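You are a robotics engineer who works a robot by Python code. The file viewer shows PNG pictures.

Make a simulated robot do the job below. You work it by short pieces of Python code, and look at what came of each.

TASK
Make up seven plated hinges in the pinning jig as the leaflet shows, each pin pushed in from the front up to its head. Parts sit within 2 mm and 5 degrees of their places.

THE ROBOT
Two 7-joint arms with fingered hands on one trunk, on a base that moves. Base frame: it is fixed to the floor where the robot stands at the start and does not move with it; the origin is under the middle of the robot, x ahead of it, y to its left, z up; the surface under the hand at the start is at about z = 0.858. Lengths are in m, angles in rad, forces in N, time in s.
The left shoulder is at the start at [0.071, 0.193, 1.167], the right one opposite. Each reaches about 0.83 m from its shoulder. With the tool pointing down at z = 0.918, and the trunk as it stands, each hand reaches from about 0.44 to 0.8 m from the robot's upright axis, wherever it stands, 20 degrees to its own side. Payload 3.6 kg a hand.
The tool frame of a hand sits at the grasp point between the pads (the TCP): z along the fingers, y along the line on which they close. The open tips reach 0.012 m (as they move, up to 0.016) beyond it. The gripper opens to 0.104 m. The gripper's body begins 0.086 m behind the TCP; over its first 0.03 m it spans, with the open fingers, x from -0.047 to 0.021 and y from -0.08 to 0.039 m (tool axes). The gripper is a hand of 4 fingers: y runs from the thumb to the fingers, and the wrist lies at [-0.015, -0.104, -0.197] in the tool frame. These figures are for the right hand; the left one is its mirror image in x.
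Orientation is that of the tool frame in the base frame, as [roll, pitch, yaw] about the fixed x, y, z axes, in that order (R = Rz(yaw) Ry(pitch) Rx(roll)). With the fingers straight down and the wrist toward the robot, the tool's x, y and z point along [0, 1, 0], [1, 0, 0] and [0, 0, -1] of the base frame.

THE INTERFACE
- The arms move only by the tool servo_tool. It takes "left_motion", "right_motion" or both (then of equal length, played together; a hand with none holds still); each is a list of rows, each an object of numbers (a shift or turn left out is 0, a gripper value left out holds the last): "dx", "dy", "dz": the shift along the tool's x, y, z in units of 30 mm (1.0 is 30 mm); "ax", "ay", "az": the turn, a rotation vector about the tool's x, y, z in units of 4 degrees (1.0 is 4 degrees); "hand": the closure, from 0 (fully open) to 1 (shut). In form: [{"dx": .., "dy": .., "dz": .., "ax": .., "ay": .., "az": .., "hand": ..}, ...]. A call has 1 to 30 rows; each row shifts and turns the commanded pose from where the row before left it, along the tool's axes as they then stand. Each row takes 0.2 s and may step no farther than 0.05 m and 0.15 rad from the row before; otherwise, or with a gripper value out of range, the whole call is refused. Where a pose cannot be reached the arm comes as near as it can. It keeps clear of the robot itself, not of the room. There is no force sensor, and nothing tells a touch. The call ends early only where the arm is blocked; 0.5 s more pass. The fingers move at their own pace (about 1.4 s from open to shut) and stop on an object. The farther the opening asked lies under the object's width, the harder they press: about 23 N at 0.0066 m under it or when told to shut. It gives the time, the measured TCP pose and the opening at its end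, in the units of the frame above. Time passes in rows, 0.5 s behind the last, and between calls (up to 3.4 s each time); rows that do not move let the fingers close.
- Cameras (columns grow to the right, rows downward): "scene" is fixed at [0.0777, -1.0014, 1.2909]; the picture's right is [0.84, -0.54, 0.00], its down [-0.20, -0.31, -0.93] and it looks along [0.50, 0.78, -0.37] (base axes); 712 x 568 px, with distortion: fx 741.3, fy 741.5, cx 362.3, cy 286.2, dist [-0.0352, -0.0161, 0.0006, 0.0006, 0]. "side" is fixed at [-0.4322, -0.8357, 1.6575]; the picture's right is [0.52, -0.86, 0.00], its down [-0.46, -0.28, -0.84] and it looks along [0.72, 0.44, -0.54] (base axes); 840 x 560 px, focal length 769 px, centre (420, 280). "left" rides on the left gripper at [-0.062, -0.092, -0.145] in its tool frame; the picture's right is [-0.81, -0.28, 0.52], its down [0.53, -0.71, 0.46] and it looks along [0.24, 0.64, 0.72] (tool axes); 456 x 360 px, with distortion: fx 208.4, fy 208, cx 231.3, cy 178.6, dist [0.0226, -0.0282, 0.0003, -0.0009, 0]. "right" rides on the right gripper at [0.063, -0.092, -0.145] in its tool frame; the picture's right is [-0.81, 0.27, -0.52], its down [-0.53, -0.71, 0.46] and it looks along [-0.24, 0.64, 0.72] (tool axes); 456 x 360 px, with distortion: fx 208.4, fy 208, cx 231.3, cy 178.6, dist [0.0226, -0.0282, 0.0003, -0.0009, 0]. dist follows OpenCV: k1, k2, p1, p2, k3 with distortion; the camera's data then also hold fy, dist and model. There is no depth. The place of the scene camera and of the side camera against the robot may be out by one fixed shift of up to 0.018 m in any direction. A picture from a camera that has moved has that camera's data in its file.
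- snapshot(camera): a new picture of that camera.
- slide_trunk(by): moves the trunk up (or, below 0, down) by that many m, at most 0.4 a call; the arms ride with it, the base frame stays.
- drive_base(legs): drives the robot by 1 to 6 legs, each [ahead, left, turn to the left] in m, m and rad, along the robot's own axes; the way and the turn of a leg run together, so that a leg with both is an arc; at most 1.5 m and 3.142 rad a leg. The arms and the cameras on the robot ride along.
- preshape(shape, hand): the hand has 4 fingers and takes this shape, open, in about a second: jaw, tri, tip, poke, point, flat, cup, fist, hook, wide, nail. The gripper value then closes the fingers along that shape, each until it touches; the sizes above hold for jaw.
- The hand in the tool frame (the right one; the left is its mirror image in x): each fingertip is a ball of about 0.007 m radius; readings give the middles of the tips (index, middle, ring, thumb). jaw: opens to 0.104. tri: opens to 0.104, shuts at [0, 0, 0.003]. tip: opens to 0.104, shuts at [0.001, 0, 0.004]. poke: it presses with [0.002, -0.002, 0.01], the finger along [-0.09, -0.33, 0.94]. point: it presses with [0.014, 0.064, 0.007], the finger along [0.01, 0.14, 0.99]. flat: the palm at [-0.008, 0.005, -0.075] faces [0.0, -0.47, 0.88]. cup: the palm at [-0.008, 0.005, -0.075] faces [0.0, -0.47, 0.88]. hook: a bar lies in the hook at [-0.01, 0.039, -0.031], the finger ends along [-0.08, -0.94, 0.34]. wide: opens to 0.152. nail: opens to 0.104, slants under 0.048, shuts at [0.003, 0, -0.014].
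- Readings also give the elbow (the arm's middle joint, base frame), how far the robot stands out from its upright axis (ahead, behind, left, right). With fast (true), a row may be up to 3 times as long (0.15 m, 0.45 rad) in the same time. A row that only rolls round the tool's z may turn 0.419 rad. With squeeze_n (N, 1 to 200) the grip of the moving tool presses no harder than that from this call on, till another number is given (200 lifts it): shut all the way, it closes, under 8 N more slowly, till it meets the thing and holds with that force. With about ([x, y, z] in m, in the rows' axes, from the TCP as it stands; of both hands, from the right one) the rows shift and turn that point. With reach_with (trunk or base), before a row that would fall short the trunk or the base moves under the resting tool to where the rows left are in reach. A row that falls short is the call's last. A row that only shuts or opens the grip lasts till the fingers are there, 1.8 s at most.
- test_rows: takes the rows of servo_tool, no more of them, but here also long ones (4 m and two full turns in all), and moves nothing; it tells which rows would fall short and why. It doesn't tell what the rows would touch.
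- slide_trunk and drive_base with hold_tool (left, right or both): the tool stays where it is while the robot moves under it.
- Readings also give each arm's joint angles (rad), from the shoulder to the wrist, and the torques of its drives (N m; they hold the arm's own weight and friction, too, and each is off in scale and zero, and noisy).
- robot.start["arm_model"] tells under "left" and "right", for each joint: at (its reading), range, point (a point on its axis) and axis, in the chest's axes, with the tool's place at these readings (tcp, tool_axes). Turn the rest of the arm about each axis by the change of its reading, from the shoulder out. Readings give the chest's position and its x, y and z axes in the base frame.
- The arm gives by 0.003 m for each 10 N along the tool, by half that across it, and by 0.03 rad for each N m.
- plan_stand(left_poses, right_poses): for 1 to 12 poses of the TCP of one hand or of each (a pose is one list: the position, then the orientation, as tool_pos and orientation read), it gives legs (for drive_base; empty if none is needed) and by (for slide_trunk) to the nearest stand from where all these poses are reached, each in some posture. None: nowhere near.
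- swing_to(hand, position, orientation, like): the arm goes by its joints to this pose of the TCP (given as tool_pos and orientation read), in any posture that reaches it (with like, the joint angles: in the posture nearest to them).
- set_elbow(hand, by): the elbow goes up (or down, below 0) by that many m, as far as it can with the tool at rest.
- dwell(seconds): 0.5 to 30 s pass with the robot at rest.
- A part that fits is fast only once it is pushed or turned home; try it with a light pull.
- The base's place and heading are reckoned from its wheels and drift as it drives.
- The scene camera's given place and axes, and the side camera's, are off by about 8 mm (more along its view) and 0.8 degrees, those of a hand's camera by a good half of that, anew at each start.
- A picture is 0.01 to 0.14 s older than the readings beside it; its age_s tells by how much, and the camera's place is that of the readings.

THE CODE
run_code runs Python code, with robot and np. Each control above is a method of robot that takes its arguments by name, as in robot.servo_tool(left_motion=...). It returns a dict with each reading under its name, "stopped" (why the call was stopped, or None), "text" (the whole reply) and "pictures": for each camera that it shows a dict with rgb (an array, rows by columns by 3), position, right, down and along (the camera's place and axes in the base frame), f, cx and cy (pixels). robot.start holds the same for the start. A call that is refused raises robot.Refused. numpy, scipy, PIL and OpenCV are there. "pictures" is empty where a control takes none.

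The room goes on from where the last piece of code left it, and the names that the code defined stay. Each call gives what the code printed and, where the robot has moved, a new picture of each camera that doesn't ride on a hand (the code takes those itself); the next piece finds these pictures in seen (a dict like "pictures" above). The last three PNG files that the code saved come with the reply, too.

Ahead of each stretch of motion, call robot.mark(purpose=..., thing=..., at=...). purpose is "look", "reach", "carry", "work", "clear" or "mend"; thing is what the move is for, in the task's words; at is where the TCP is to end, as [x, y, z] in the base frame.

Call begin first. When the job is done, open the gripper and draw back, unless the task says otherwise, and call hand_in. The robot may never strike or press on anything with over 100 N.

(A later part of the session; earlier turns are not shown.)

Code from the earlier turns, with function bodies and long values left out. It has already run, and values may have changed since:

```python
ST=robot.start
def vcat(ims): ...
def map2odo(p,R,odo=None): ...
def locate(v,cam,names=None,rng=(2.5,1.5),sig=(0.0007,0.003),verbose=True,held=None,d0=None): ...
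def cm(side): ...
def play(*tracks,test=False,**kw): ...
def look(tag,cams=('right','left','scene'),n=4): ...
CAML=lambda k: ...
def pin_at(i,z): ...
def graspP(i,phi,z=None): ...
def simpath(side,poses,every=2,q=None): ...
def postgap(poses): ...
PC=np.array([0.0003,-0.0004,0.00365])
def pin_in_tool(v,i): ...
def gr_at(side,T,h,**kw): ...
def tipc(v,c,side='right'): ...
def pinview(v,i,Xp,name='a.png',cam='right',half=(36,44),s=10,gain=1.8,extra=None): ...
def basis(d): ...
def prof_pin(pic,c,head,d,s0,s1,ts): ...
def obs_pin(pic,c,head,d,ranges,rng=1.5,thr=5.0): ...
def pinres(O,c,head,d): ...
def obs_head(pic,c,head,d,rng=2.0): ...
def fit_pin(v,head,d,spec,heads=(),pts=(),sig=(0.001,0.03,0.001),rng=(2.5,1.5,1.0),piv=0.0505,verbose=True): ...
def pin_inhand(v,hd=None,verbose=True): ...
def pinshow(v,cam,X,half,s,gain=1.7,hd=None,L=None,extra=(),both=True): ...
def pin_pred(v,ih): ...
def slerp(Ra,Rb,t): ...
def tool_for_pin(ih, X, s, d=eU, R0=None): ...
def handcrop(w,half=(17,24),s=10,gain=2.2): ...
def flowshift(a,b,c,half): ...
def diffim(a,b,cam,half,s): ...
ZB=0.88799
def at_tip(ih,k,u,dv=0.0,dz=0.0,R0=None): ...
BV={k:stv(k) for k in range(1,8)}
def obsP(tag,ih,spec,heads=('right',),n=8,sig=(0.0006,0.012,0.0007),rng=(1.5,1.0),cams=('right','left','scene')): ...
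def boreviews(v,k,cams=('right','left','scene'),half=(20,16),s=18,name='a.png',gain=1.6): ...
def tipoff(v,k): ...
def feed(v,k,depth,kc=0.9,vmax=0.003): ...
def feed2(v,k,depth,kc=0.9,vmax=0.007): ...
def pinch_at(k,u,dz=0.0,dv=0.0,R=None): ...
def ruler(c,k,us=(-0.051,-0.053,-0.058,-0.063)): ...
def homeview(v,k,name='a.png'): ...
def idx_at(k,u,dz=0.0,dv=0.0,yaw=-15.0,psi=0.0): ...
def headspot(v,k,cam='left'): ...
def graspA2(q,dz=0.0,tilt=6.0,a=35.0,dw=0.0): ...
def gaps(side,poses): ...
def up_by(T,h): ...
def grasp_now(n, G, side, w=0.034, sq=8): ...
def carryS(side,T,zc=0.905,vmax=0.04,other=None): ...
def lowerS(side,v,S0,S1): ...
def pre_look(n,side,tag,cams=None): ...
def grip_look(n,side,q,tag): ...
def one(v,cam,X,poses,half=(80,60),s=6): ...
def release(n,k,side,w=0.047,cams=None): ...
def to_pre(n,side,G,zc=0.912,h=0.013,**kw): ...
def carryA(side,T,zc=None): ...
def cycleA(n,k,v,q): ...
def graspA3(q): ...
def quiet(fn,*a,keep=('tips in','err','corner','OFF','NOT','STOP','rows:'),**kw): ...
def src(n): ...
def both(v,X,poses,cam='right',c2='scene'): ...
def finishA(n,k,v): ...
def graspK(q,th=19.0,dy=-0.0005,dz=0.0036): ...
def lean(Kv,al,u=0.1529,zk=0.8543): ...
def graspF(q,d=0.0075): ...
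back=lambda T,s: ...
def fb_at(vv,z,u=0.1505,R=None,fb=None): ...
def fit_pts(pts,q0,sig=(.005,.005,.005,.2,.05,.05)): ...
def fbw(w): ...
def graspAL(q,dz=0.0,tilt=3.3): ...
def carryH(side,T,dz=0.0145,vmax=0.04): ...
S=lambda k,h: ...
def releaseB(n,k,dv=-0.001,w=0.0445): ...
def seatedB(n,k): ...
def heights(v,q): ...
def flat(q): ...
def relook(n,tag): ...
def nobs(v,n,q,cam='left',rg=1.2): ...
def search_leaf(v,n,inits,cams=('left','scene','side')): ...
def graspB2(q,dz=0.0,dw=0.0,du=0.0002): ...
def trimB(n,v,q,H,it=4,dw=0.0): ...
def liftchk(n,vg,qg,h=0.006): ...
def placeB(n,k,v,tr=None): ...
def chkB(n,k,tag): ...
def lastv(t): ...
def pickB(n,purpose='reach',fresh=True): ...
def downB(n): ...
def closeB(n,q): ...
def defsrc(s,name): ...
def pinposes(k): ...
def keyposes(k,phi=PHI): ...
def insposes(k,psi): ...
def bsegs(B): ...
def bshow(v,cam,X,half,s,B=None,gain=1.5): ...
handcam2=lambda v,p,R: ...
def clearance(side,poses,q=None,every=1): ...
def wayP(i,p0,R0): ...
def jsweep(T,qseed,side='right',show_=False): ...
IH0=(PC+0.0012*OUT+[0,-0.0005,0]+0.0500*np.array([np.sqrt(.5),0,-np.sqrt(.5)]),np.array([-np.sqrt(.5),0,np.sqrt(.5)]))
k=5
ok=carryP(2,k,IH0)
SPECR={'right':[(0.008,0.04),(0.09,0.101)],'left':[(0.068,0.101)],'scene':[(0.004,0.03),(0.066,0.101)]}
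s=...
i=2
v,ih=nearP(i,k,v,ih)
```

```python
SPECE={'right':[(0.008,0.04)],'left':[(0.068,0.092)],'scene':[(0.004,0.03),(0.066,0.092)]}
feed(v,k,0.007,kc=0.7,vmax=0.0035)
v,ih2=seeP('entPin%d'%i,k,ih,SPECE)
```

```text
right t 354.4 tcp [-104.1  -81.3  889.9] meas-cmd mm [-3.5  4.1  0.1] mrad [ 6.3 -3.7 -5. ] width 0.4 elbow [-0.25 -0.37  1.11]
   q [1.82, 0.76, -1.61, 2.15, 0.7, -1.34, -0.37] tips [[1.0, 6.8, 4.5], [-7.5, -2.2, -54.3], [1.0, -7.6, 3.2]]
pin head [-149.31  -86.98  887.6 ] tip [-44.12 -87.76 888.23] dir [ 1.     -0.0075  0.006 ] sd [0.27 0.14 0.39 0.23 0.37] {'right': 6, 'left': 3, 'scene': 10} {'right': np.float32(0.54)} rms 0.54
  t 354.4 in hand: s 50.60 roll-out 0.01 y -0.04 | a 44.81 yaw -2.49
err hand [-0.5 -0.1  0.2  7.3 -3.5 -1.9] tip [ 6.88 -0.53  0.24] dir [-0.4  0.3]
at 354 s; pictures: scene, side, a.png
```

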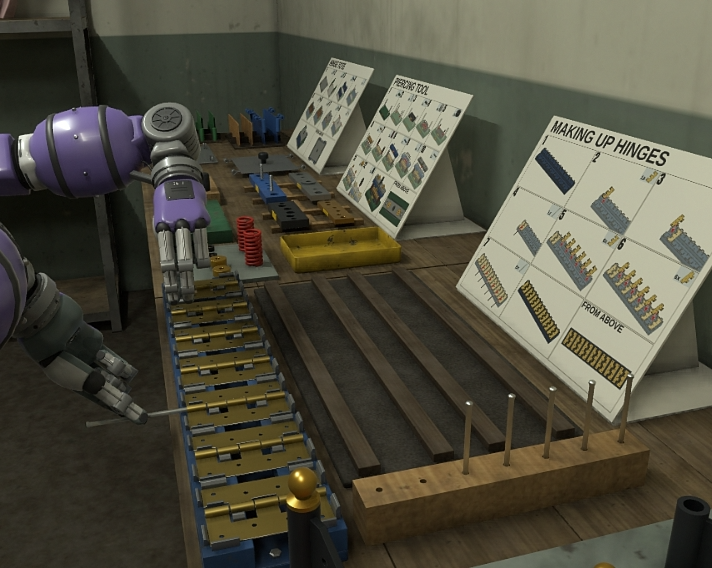

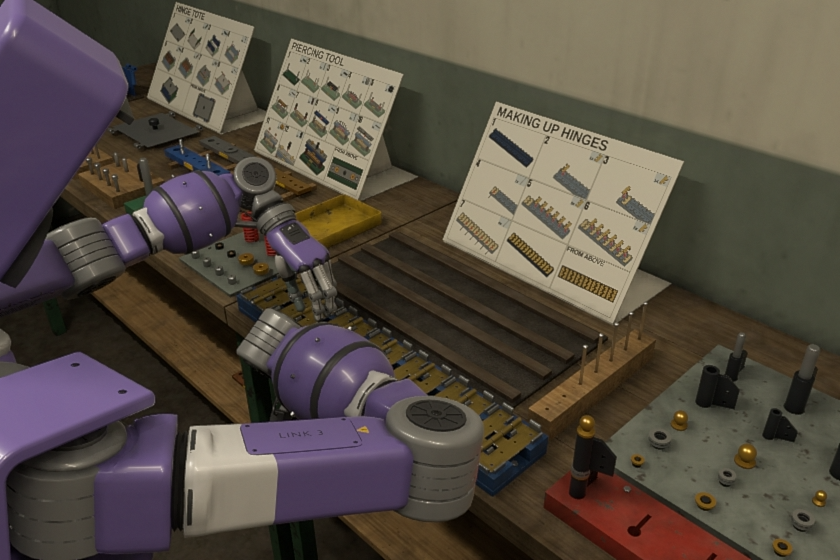

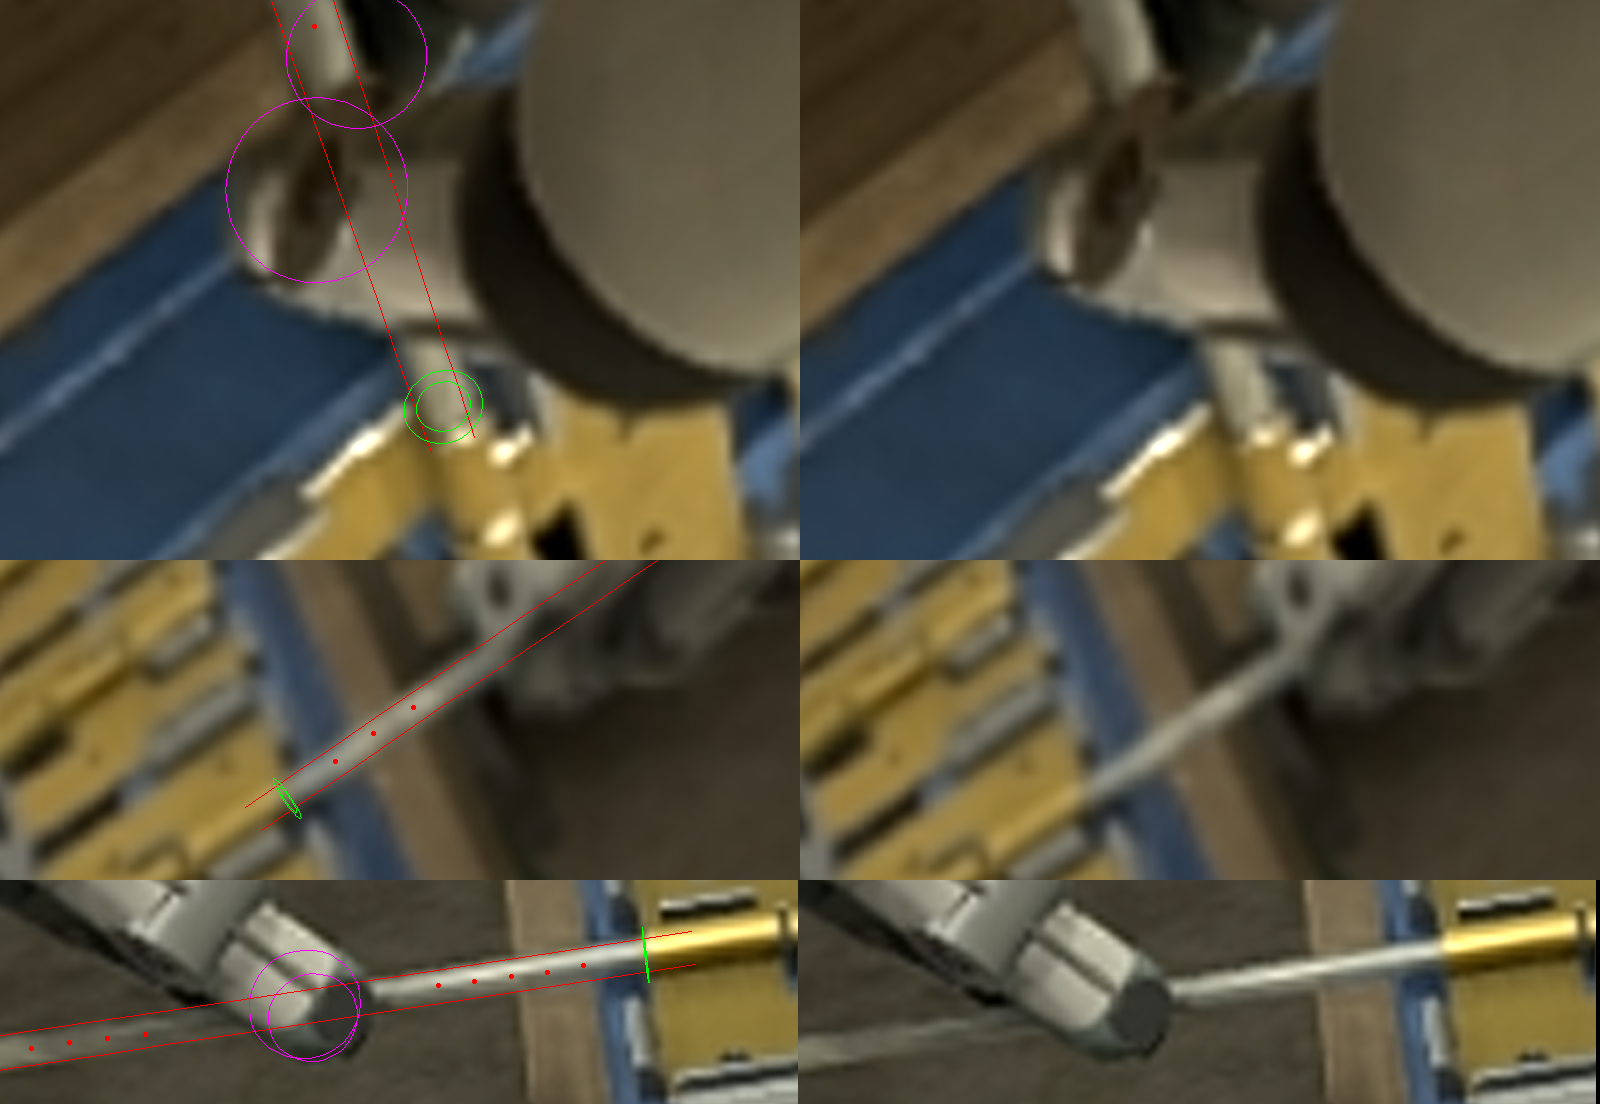

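```python
SPECI={'right':[(0.008,0.04)],'scene':[(0.004,0.03)]}
feed2(v,k,0.036,kc=0.7)
v,ih3=seeP('inPin%d'%i,k,ih2,SPECI)
```

```text
right t 355.8 tcp [-75.1 -84.2 889.5] meas-cmd mm [-3.6  1.1 -0.4] mrad [ 4.6 -2.4 -5.5] width 0.3 elbow [-0.24 -0.37  1.11]
   q [1.82, 0.75, -1.6, 2.05, 0.74, -1.28, -0.44] tips [[1.0, 6.8, 4.5], [-7.5, -2.2, -54.3], [-0.7, -8.5, 3.4]]
pin head [-118.99  -86.91  886.03] tip [-13.8  -87.16 887.39] dir [ 0.9999 -0.0024  0.013 ] sd [0.38 0.29 0.53 0.45 0.37] {'right': 6, 'scene': 5} {'right': np.float32(0.35)} rms 0.71
  t 355.8 in hand: s 49.96 roll-out -0.04 y 0.63 | a 44.31 yaw -2.46
err hand [ 0.1 -0.4 -0.7  6.1 -3.6 -2.4] tip [37.2   0.07 -0.6 ] dir [-0.1  0.7]
at 356 s; pictures: scene, side, a.png
```

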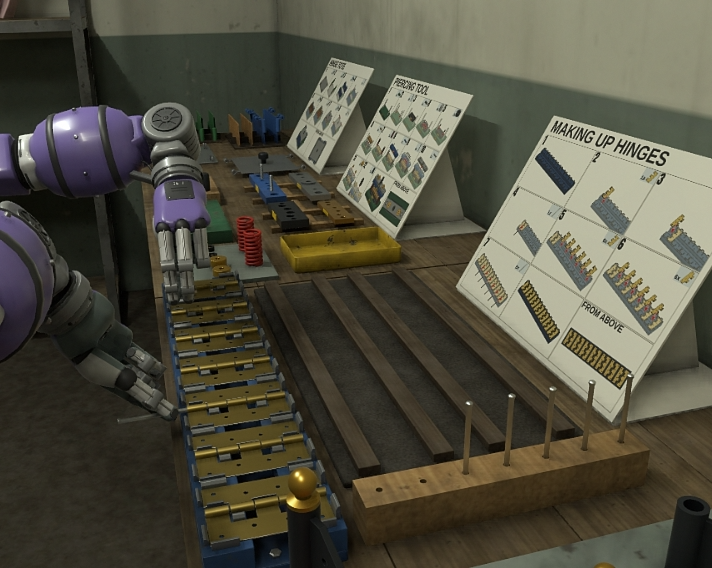

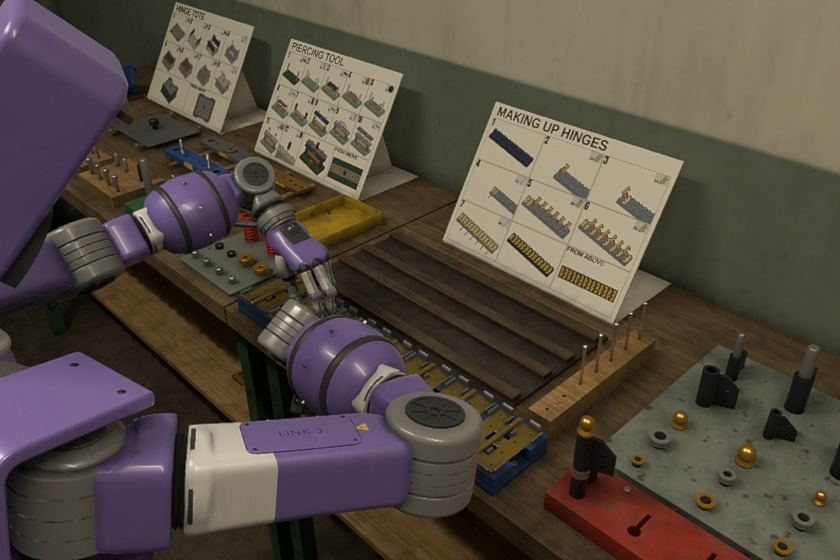

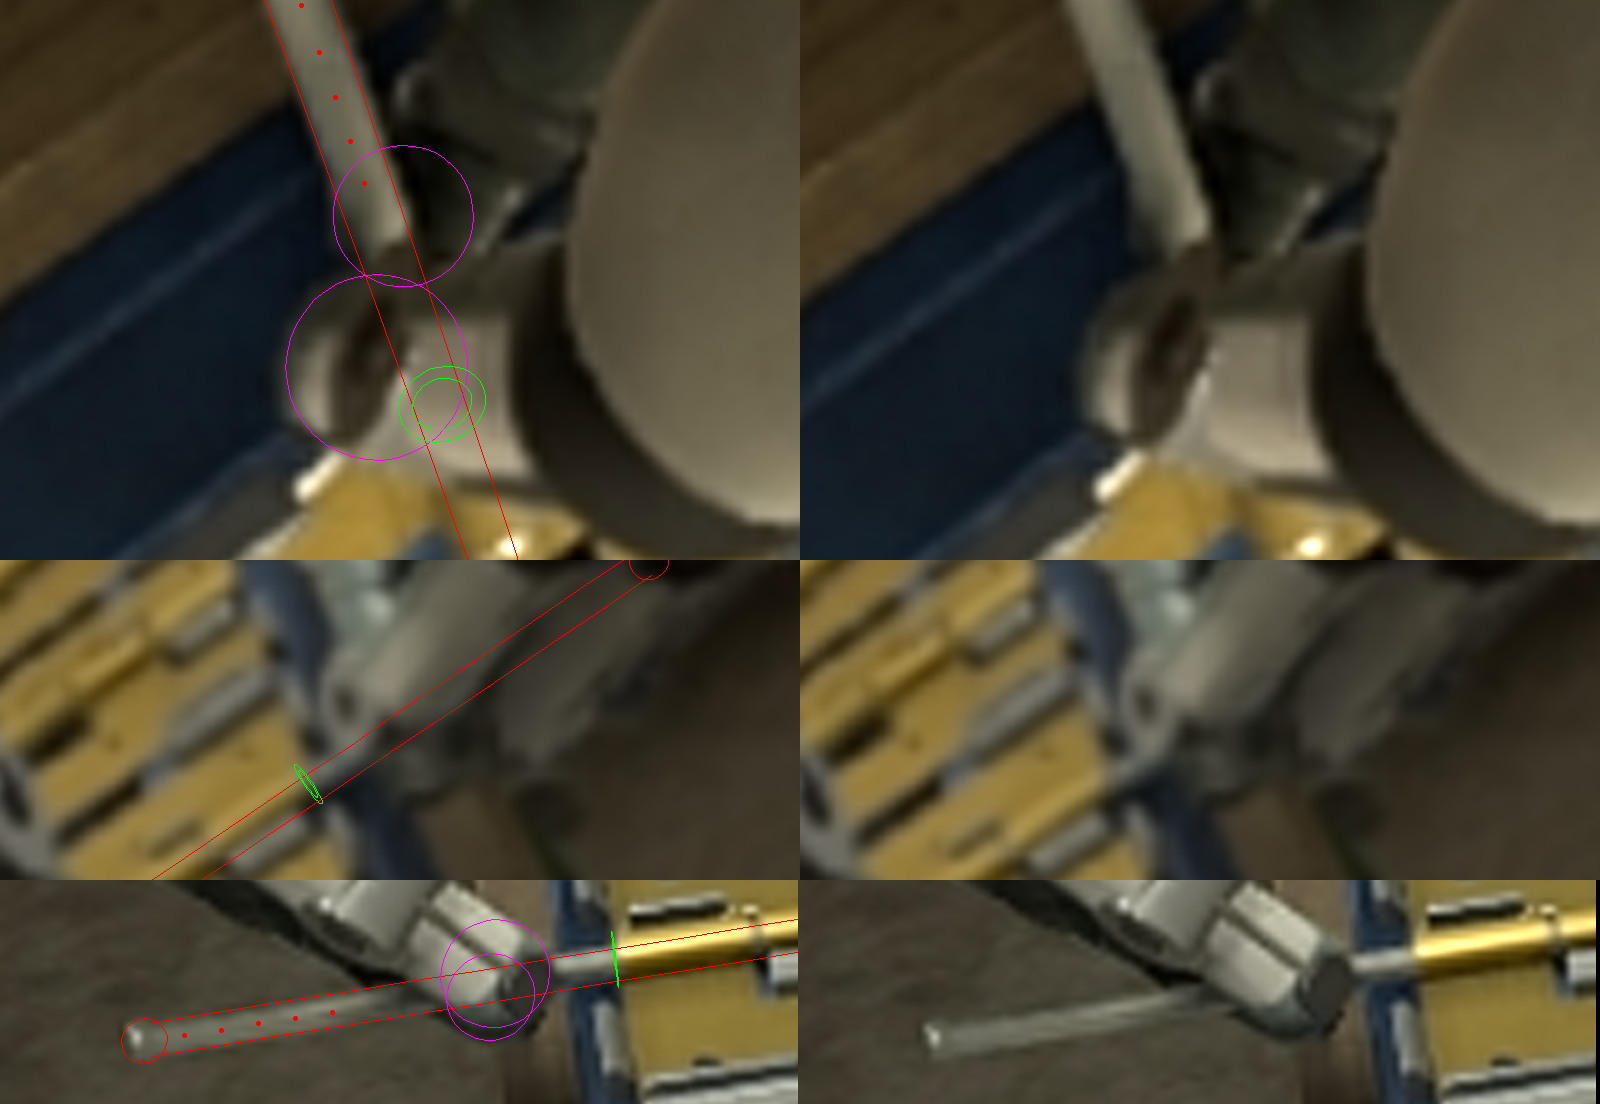

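```python
s='''
def idxT(k,u,dz,dv,R): return np.array([u,BV[k]+dv,ZB+dz])-R@IDX,R
def behindP(i,k,v):
    h,d=v['pin']; absorb(v,'right',0.7,[.2,.2,.2]); p0,R0=cm('right'); ub=h[0]-0.0135
    T=idxT(k,ub,-0.0016,0.0,R0); mark('work','pin',idxT(k,-0.0605,0.003,0,R0)[0])
    A=pinch_at(k,ub+0.003,dz=-0.0008,R=R0); A2=pinch_at(k,ub-0.001,dz=-0.0012,R=R0)
    a=[(p0,R0),(p0+[-0.001,0,0],R0)]; a+=plan2([a[-1],A,(A2[0]+0.3*(T[0]-A2[0])*[0,1,1],R0),(T[0]-[0.001,0,0],R0)],vmax=0.022,acc=0.009,blend=0.002,vstart=0.005,vend=0.005)
    play(('right',[map2odo(*x) for x in a],{0:hv(0.015)}))
    v=look('behindPin%d'%i,('right','left','scene'),n=6); locate(v,'right',rng=(3,1.5),sig=(0.0012,0.004),verbose=False); locate(v,'left',rng=(3,1.5),sig=(0.002,0.006),verbose=False,d0=LD[0])
    h0=np.array([h[0],BV[k],ZB-0.0017]); d0=np.array([-0.035,BV[k],ZB])-h0; d0/=np.linalg.norm(d0)
    fit_pin(v,h0,d0,{'right':[(0.02,0.06)],'scene':[(0.008,0.06)],'left':[(0.02,0.06)]},heads=('scene',),sig=(0.0005,0.012,0.001),rng=(2,1.2),piv=0.082)
    p,R=toolv(v,'right'); tp=np.array(ST['right_fingertips']); print('err behind head',np.round((v['pin'][0]-[0,BV[k],ZB])*1000,1),'index',np.round((p+R@IDX-[0,BV[k],ZB])*1000,1),np.round(tp[0]*1000,1),'width',ST['right_grip_width'])
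    X=[-0.10,BV[k],ZB]; vcat([pinshow(v,'right',X,(60,45),6.6),pinshow(v,'left',X,(40,22),10),pinshow(v,'scene',X,(66,22),6)]).save('a.png')
    return v
'''
defsrc(s,'behindP_v1')
v=behindP(i,k,v)
```

```text
right t 358.5 tcp [-139.8  -93.5  898.3] meas-cmd mm [-4.4  3.   1.1] mrad [ 4.6 -2.1 -5.5] width 15.8 elbow [-0.25 -0.39  1.11]
   q [1.81, 0.8, -1.62, 2.3, 0.68, -1.42, -0.3] tips [[-0.2, 15.1, 3.7], [-8.1, -4.2, -47.1], [0.5, -15.8, 3.0]]
pin head [-120.24  -88.08  886.2 ] tip [-15.06 -87.5  888.24] dir [0.9998 0.0056 0.0193] sd [0.39 0.29 0.51 0.29 0.3 ] {'right': 3, 'scene': 11, 'left': 5} {'scene': np.float32(0.41)} rms 0.48
err behind head [-120.2   -0.9   -1.8] index [-134.2    1.2   -1.4] [-0.2 15.1  3.7] width 0.0158
at 358 s; pictures: scene, side, a.png
```

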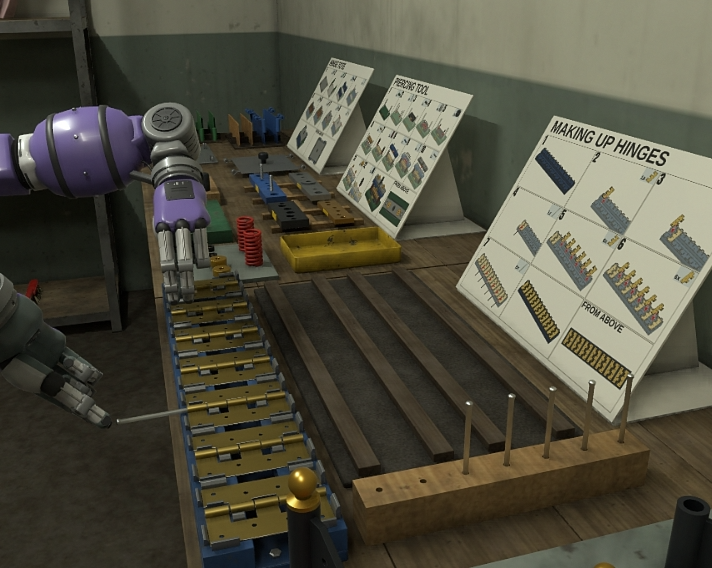

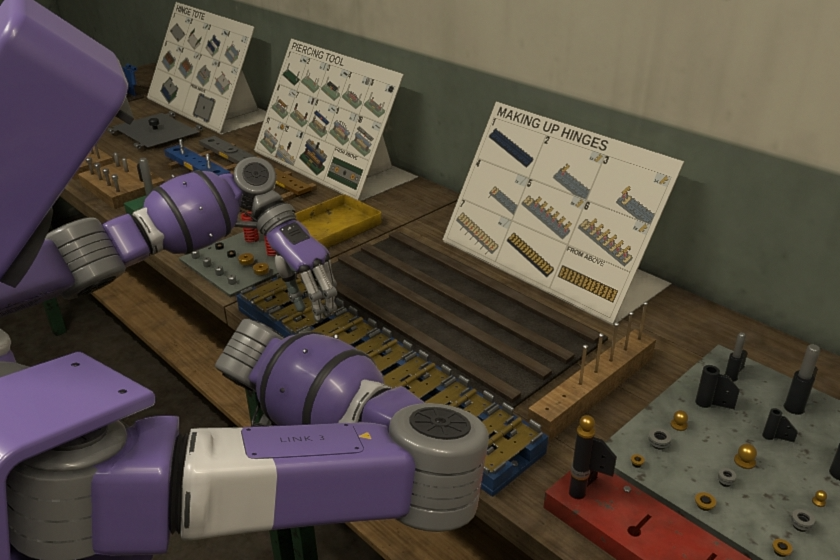

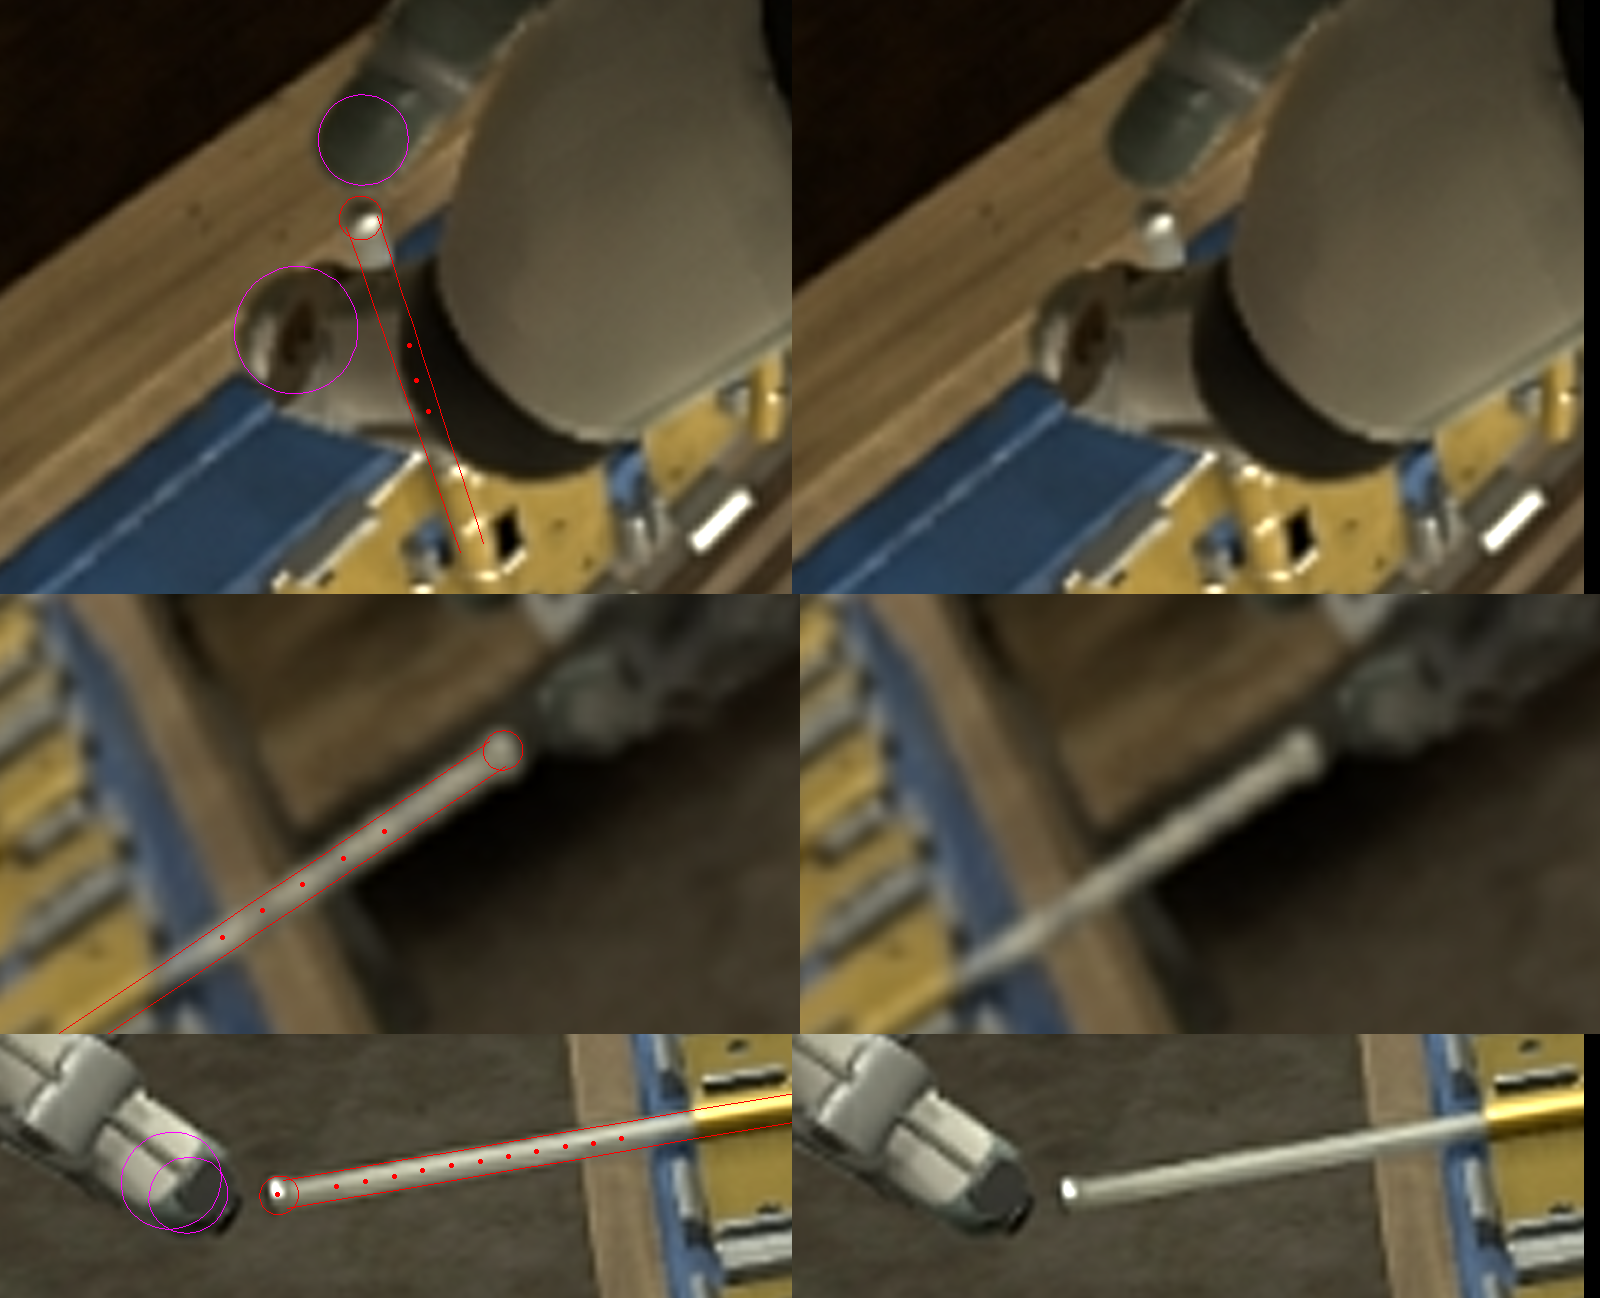

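```python
IDX=np.array([0.0002,0.0146,0.0039])
s='''
def headpos(v,k,u0,cam='scene',rg=0.008):
    c=vcam(v,cam); I=gaussian_filter(np.asarray(v[cam]['flt'],float).min(2),0.5); us=np.arange(u0-rg,u0+rg,0.0001)
    best=[]
    for dz in (-0.001,0,0.001,0.002):
        P=c.proj(np.c_[us,np.full(len(us),BV[k]),np.full(len(us),ZB+dz)]); best.append(map_coordinates(I,[P[:,1],P[:,0]],order=1))
    b=np.max(best,0); return round(1000*us[b.argmax()],1),round(float(b.max()))
def pushP(i,k,v,u=-0.0745):
    h,d=v['pin']; absorb(v,'right',0.9,[.2,.2,.2]); p0,R0=cm('right'); dv0=float(np.clip(h[1]-BV[k],-0.001,0.001))*0.5; dz0=h[2]-ZB
    w=[idxT(k,h[0]-0.0105,dz0,dv0,R0),idxT(k,-0.100,-0.0006,0,R0),idxT(k,u,0.0005,0,R0)]
    a=[w[0]]+plan2(w,vmax=0.011,acc=0.004,blend=0.002,vstart=0.004,vend=0.005)
    play(('right',[map2odo(*x) for x in a],{}))
    return seeI('pushPin%d'%i,k,u+0.0085)
def seeI(tag,k,uh):
    v=look(tag,('right','left','scene'),n=8); locate(v,'right',rng=(3,1.5),sig=(0.0012,0.004),verbose=False); locate(v,'left',rng=(3,1.5),sig=(0.002,0.006),verbose=False,d0=LD[0])
    p,R=toolv(v,'right'); print('err',tag,'index',np.round((p+R@IDX-[0,BV[k],ZB])*1000,1),'lag',np.round(v['right_d'][:3]*1000,1),ST['right_joint torques'])
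    X=np.array([-0.058,BV[k],ZB]); ims=[]
    for cam,half,s_ in (('scene',(32,18),12),('left',(32,18),12),('right',(32,24),12)):
        c=vcam(v,cam); ims.append(hcat([zoom(v[cam],c.proj(X),half,s_,1.6,lines=L) for L in (ruler(c,k),[])]))
    vcat(ims).save('a.png'); return v
'''
defsrc(s,'pushP_v1')
v=pushP(i,k,v)
```

```text
right t 360.5 tcp [-81.1 -96.7 899.8] meas-cmd mm [-4.6  0.9  0.5] mrad [ 3.7 -1.6 -5.4] width 15.7 elbow [-0.25 -0.39  1.12]
   q [1.86, 0.8, -1.61, 2.1, 0.77, -1.27, -0.45] tips [[0.6, 14.1, 3.7], [-8.1, -4.2, -47.1], [0.4, -16.2, 3.0]]
err pushPin2 index [-73.9  -1.5   0.7] lag [ 0.5 -1.5  0.1] [16.78, 0.36, 8.87, 1.57, -0.59, 0.2, -0.19]
at 361 s; pictures: scene, side, a.png
```

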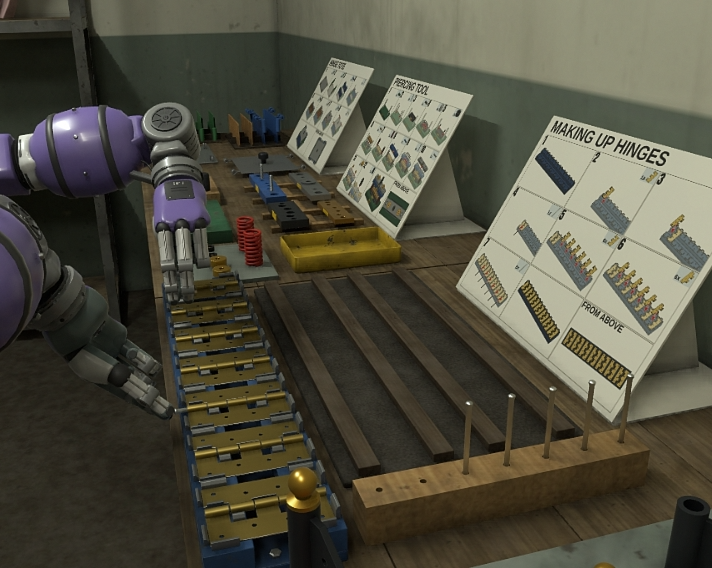

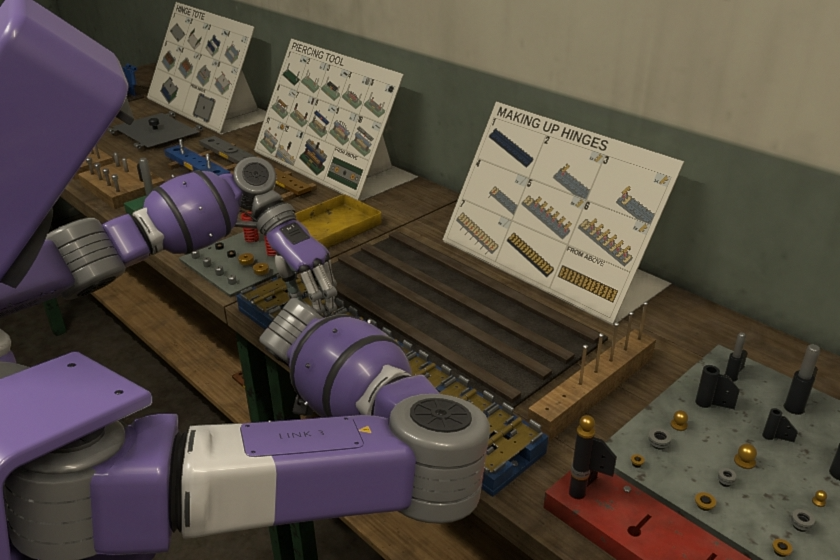

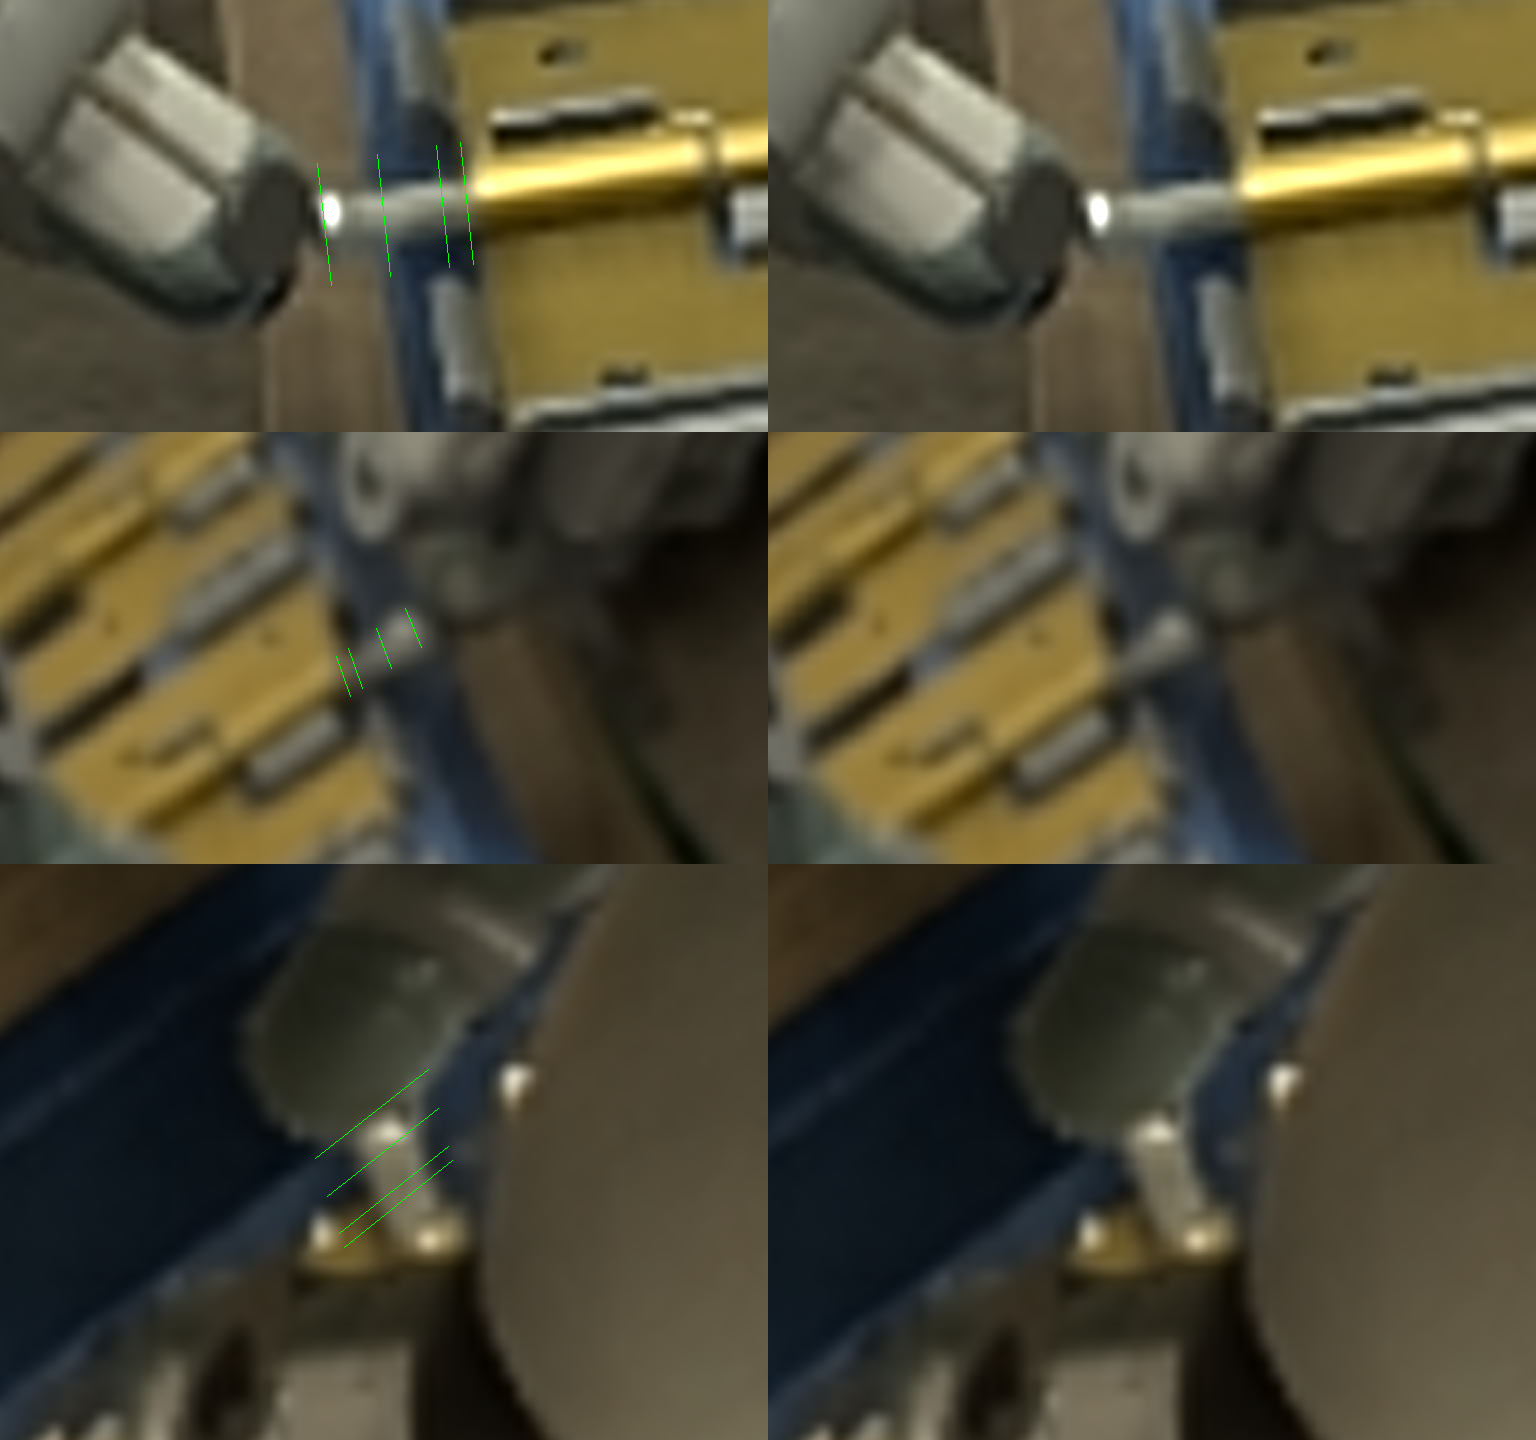

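```python
s='''
def homeP(i,k,v,u=-0.0608,dz=0.0038):
    absorb(v,'right',0.9,[.2,.2,.2]); p0,R0=cm('right')
    a=[idxT(k,-0.0715,0.0025,0.0002,R0),idxT(k,-0.0675,dz,0.0003,R0),idxT(k,-0.0640,dz,0.0003,R0),idxT(k,u,dz,0.0003,R0)]
    play(('right',[map2odo(*x) for x in a],{}))
    return seeI('homePin%d'%i,k,-0.053)
'''
defsrc(s,'homeP_v1')
v=homeP(i,k,v); print(headspot(v,k,'scene'),headpos(v,k,-0.055,rg=0.004), headspot(v,1,'scene'))
```

```text
right t 362.1 tcp [-66.4 -95.5 904.2] meas-cmd mm [-3.5  1.8  1.6] mrad [-0.5 -1.6 -3.4] width 15.1 elbow [-0.25 -0.38  1.12]
   q [1.87, 0.78, -1.6, 2.05, 0.79, -1.26, -0.48] tips [[1.4, 13.2, 3.6], [-8.1, -4.2, -47.1], [0.4, -16.2, 3.0]]
err homePin2 index [-60.6   0.5   4.8] lag [0.2 0.1 1. ] [17.6, -0.17, 9.0, 1.29, -0.6, 0.37, -0.15]
(np.float64(-52.8), 73) (np.float64(-52.4), 59) (np.float64(-51.1), 133)
at 362 s; pictures: scene, side, a.png
```

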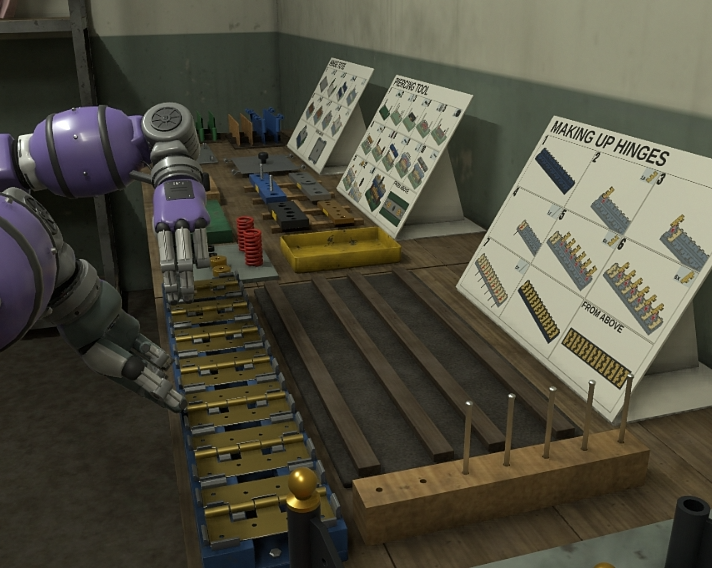

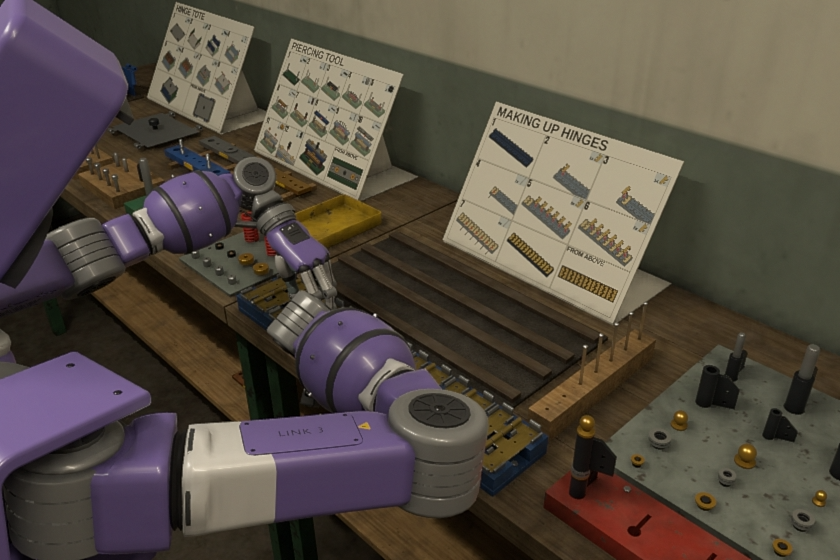

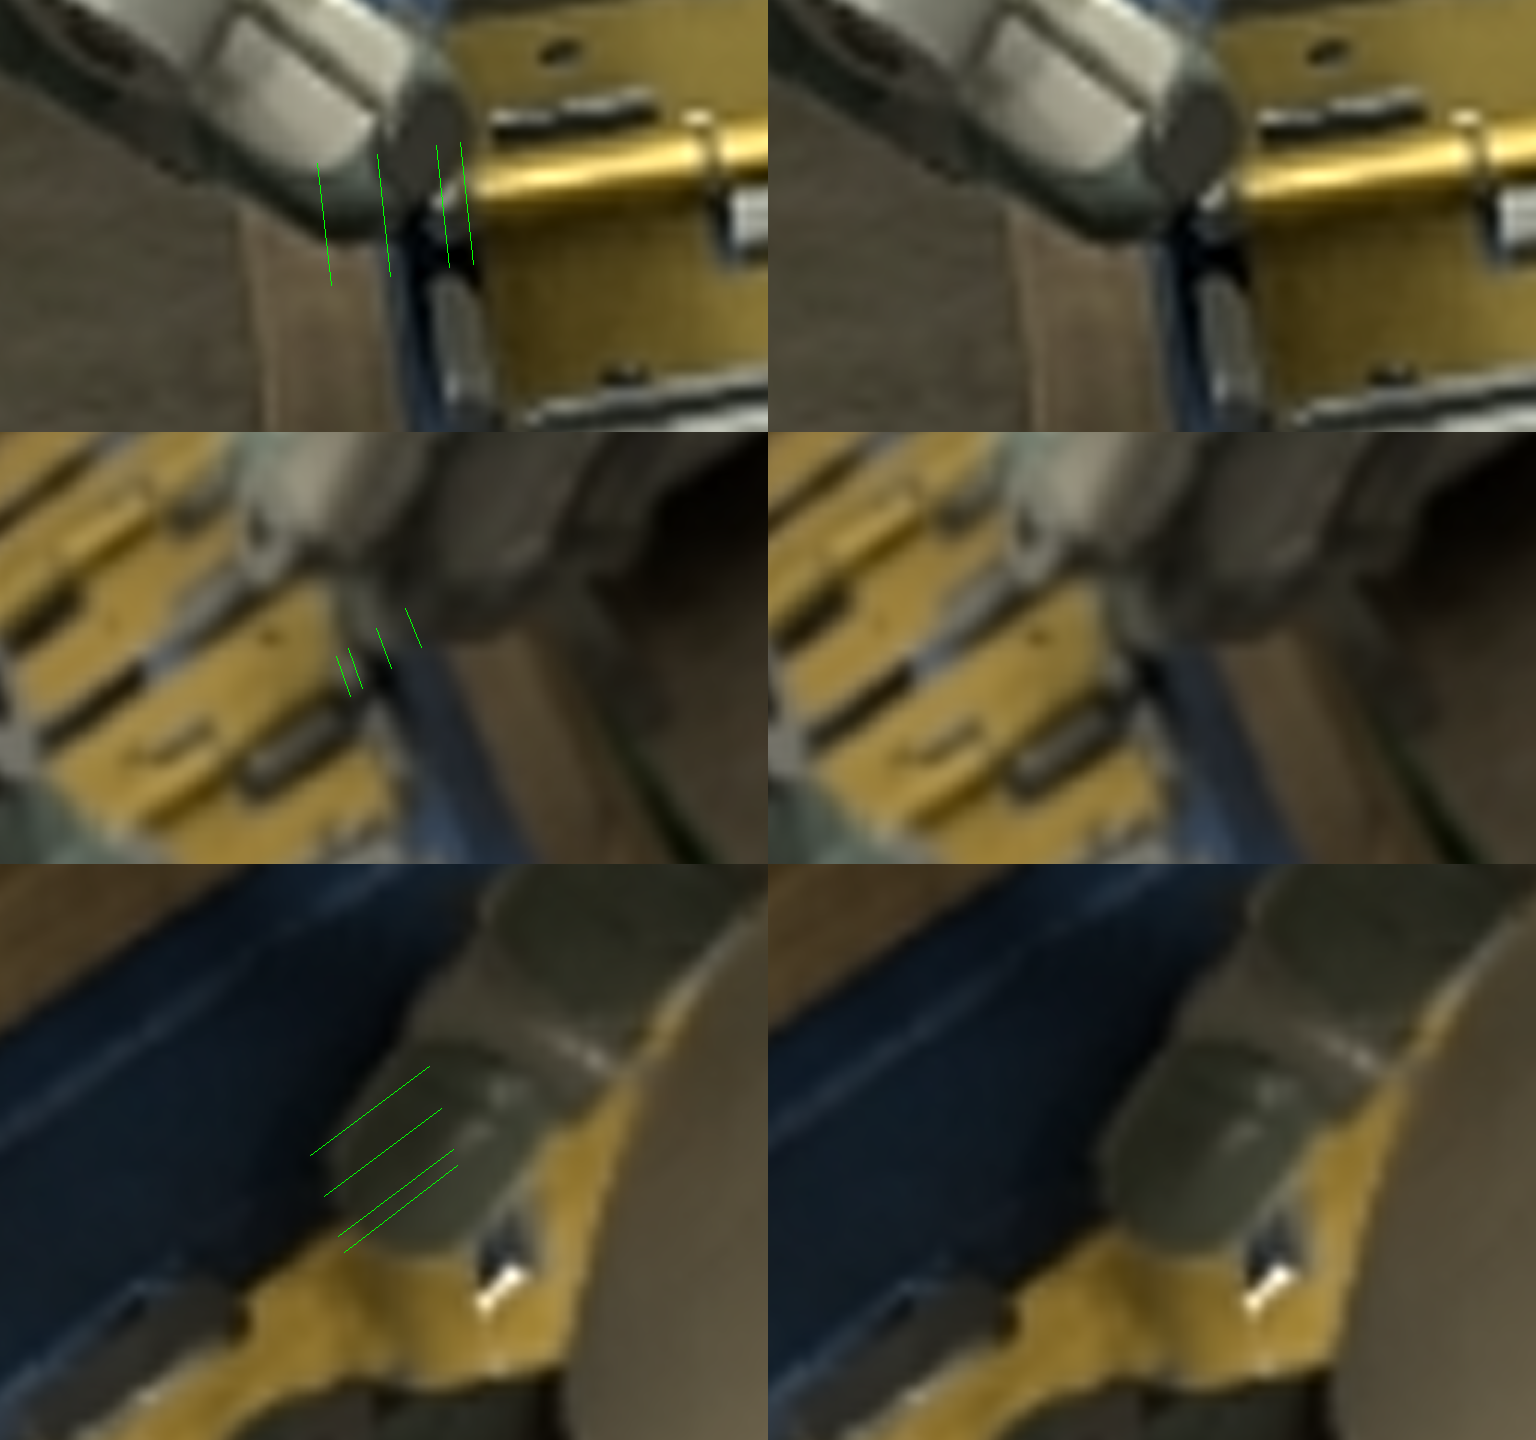

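```python
vh=v
p0,R0=cm('right'); play(('right',[map2odo(p0+[0.0005,0,-0.0012],R0),map2odo(p0+[0.0022,0,-0.0012],R0)],{}))
v=seeI('home2Pin%d'%i,k,-0.053); print(headspot(v,k,'scene'),headpos(v,k,-0.055,rg=0.004),ST['right_fingertips'][0])
```

```text
right t 363.3 tcp [-66.2 -94.3 902.7] meas-cmd mm [-5.5  3.   1.3] mrad [ 2.8 -0.8 -2.2] width 15.7 elbow [-0.25 -0.38  1.12]
   q [1.86, 0.78, -1.6, 2.04, 0.79, -1.25, -0.48] tips [[0.3, 12.0, 3.0], [-8.1, -4.2, -47.1], [0.4, -16.2, 3.0]]
err home2Pin2 index [-60.2   1.1   3.9] lag [-1.7  0.7  1.2] [17.07, 0.25, 8.53, 0.14, -0.74, 0.4, -0.23]
(np.float64(-53.5), 50) (np.float64(-51.1), 41) [0.0003, 0.012, 0.003]
at 363 s; pictures: scene, side, a.png
```

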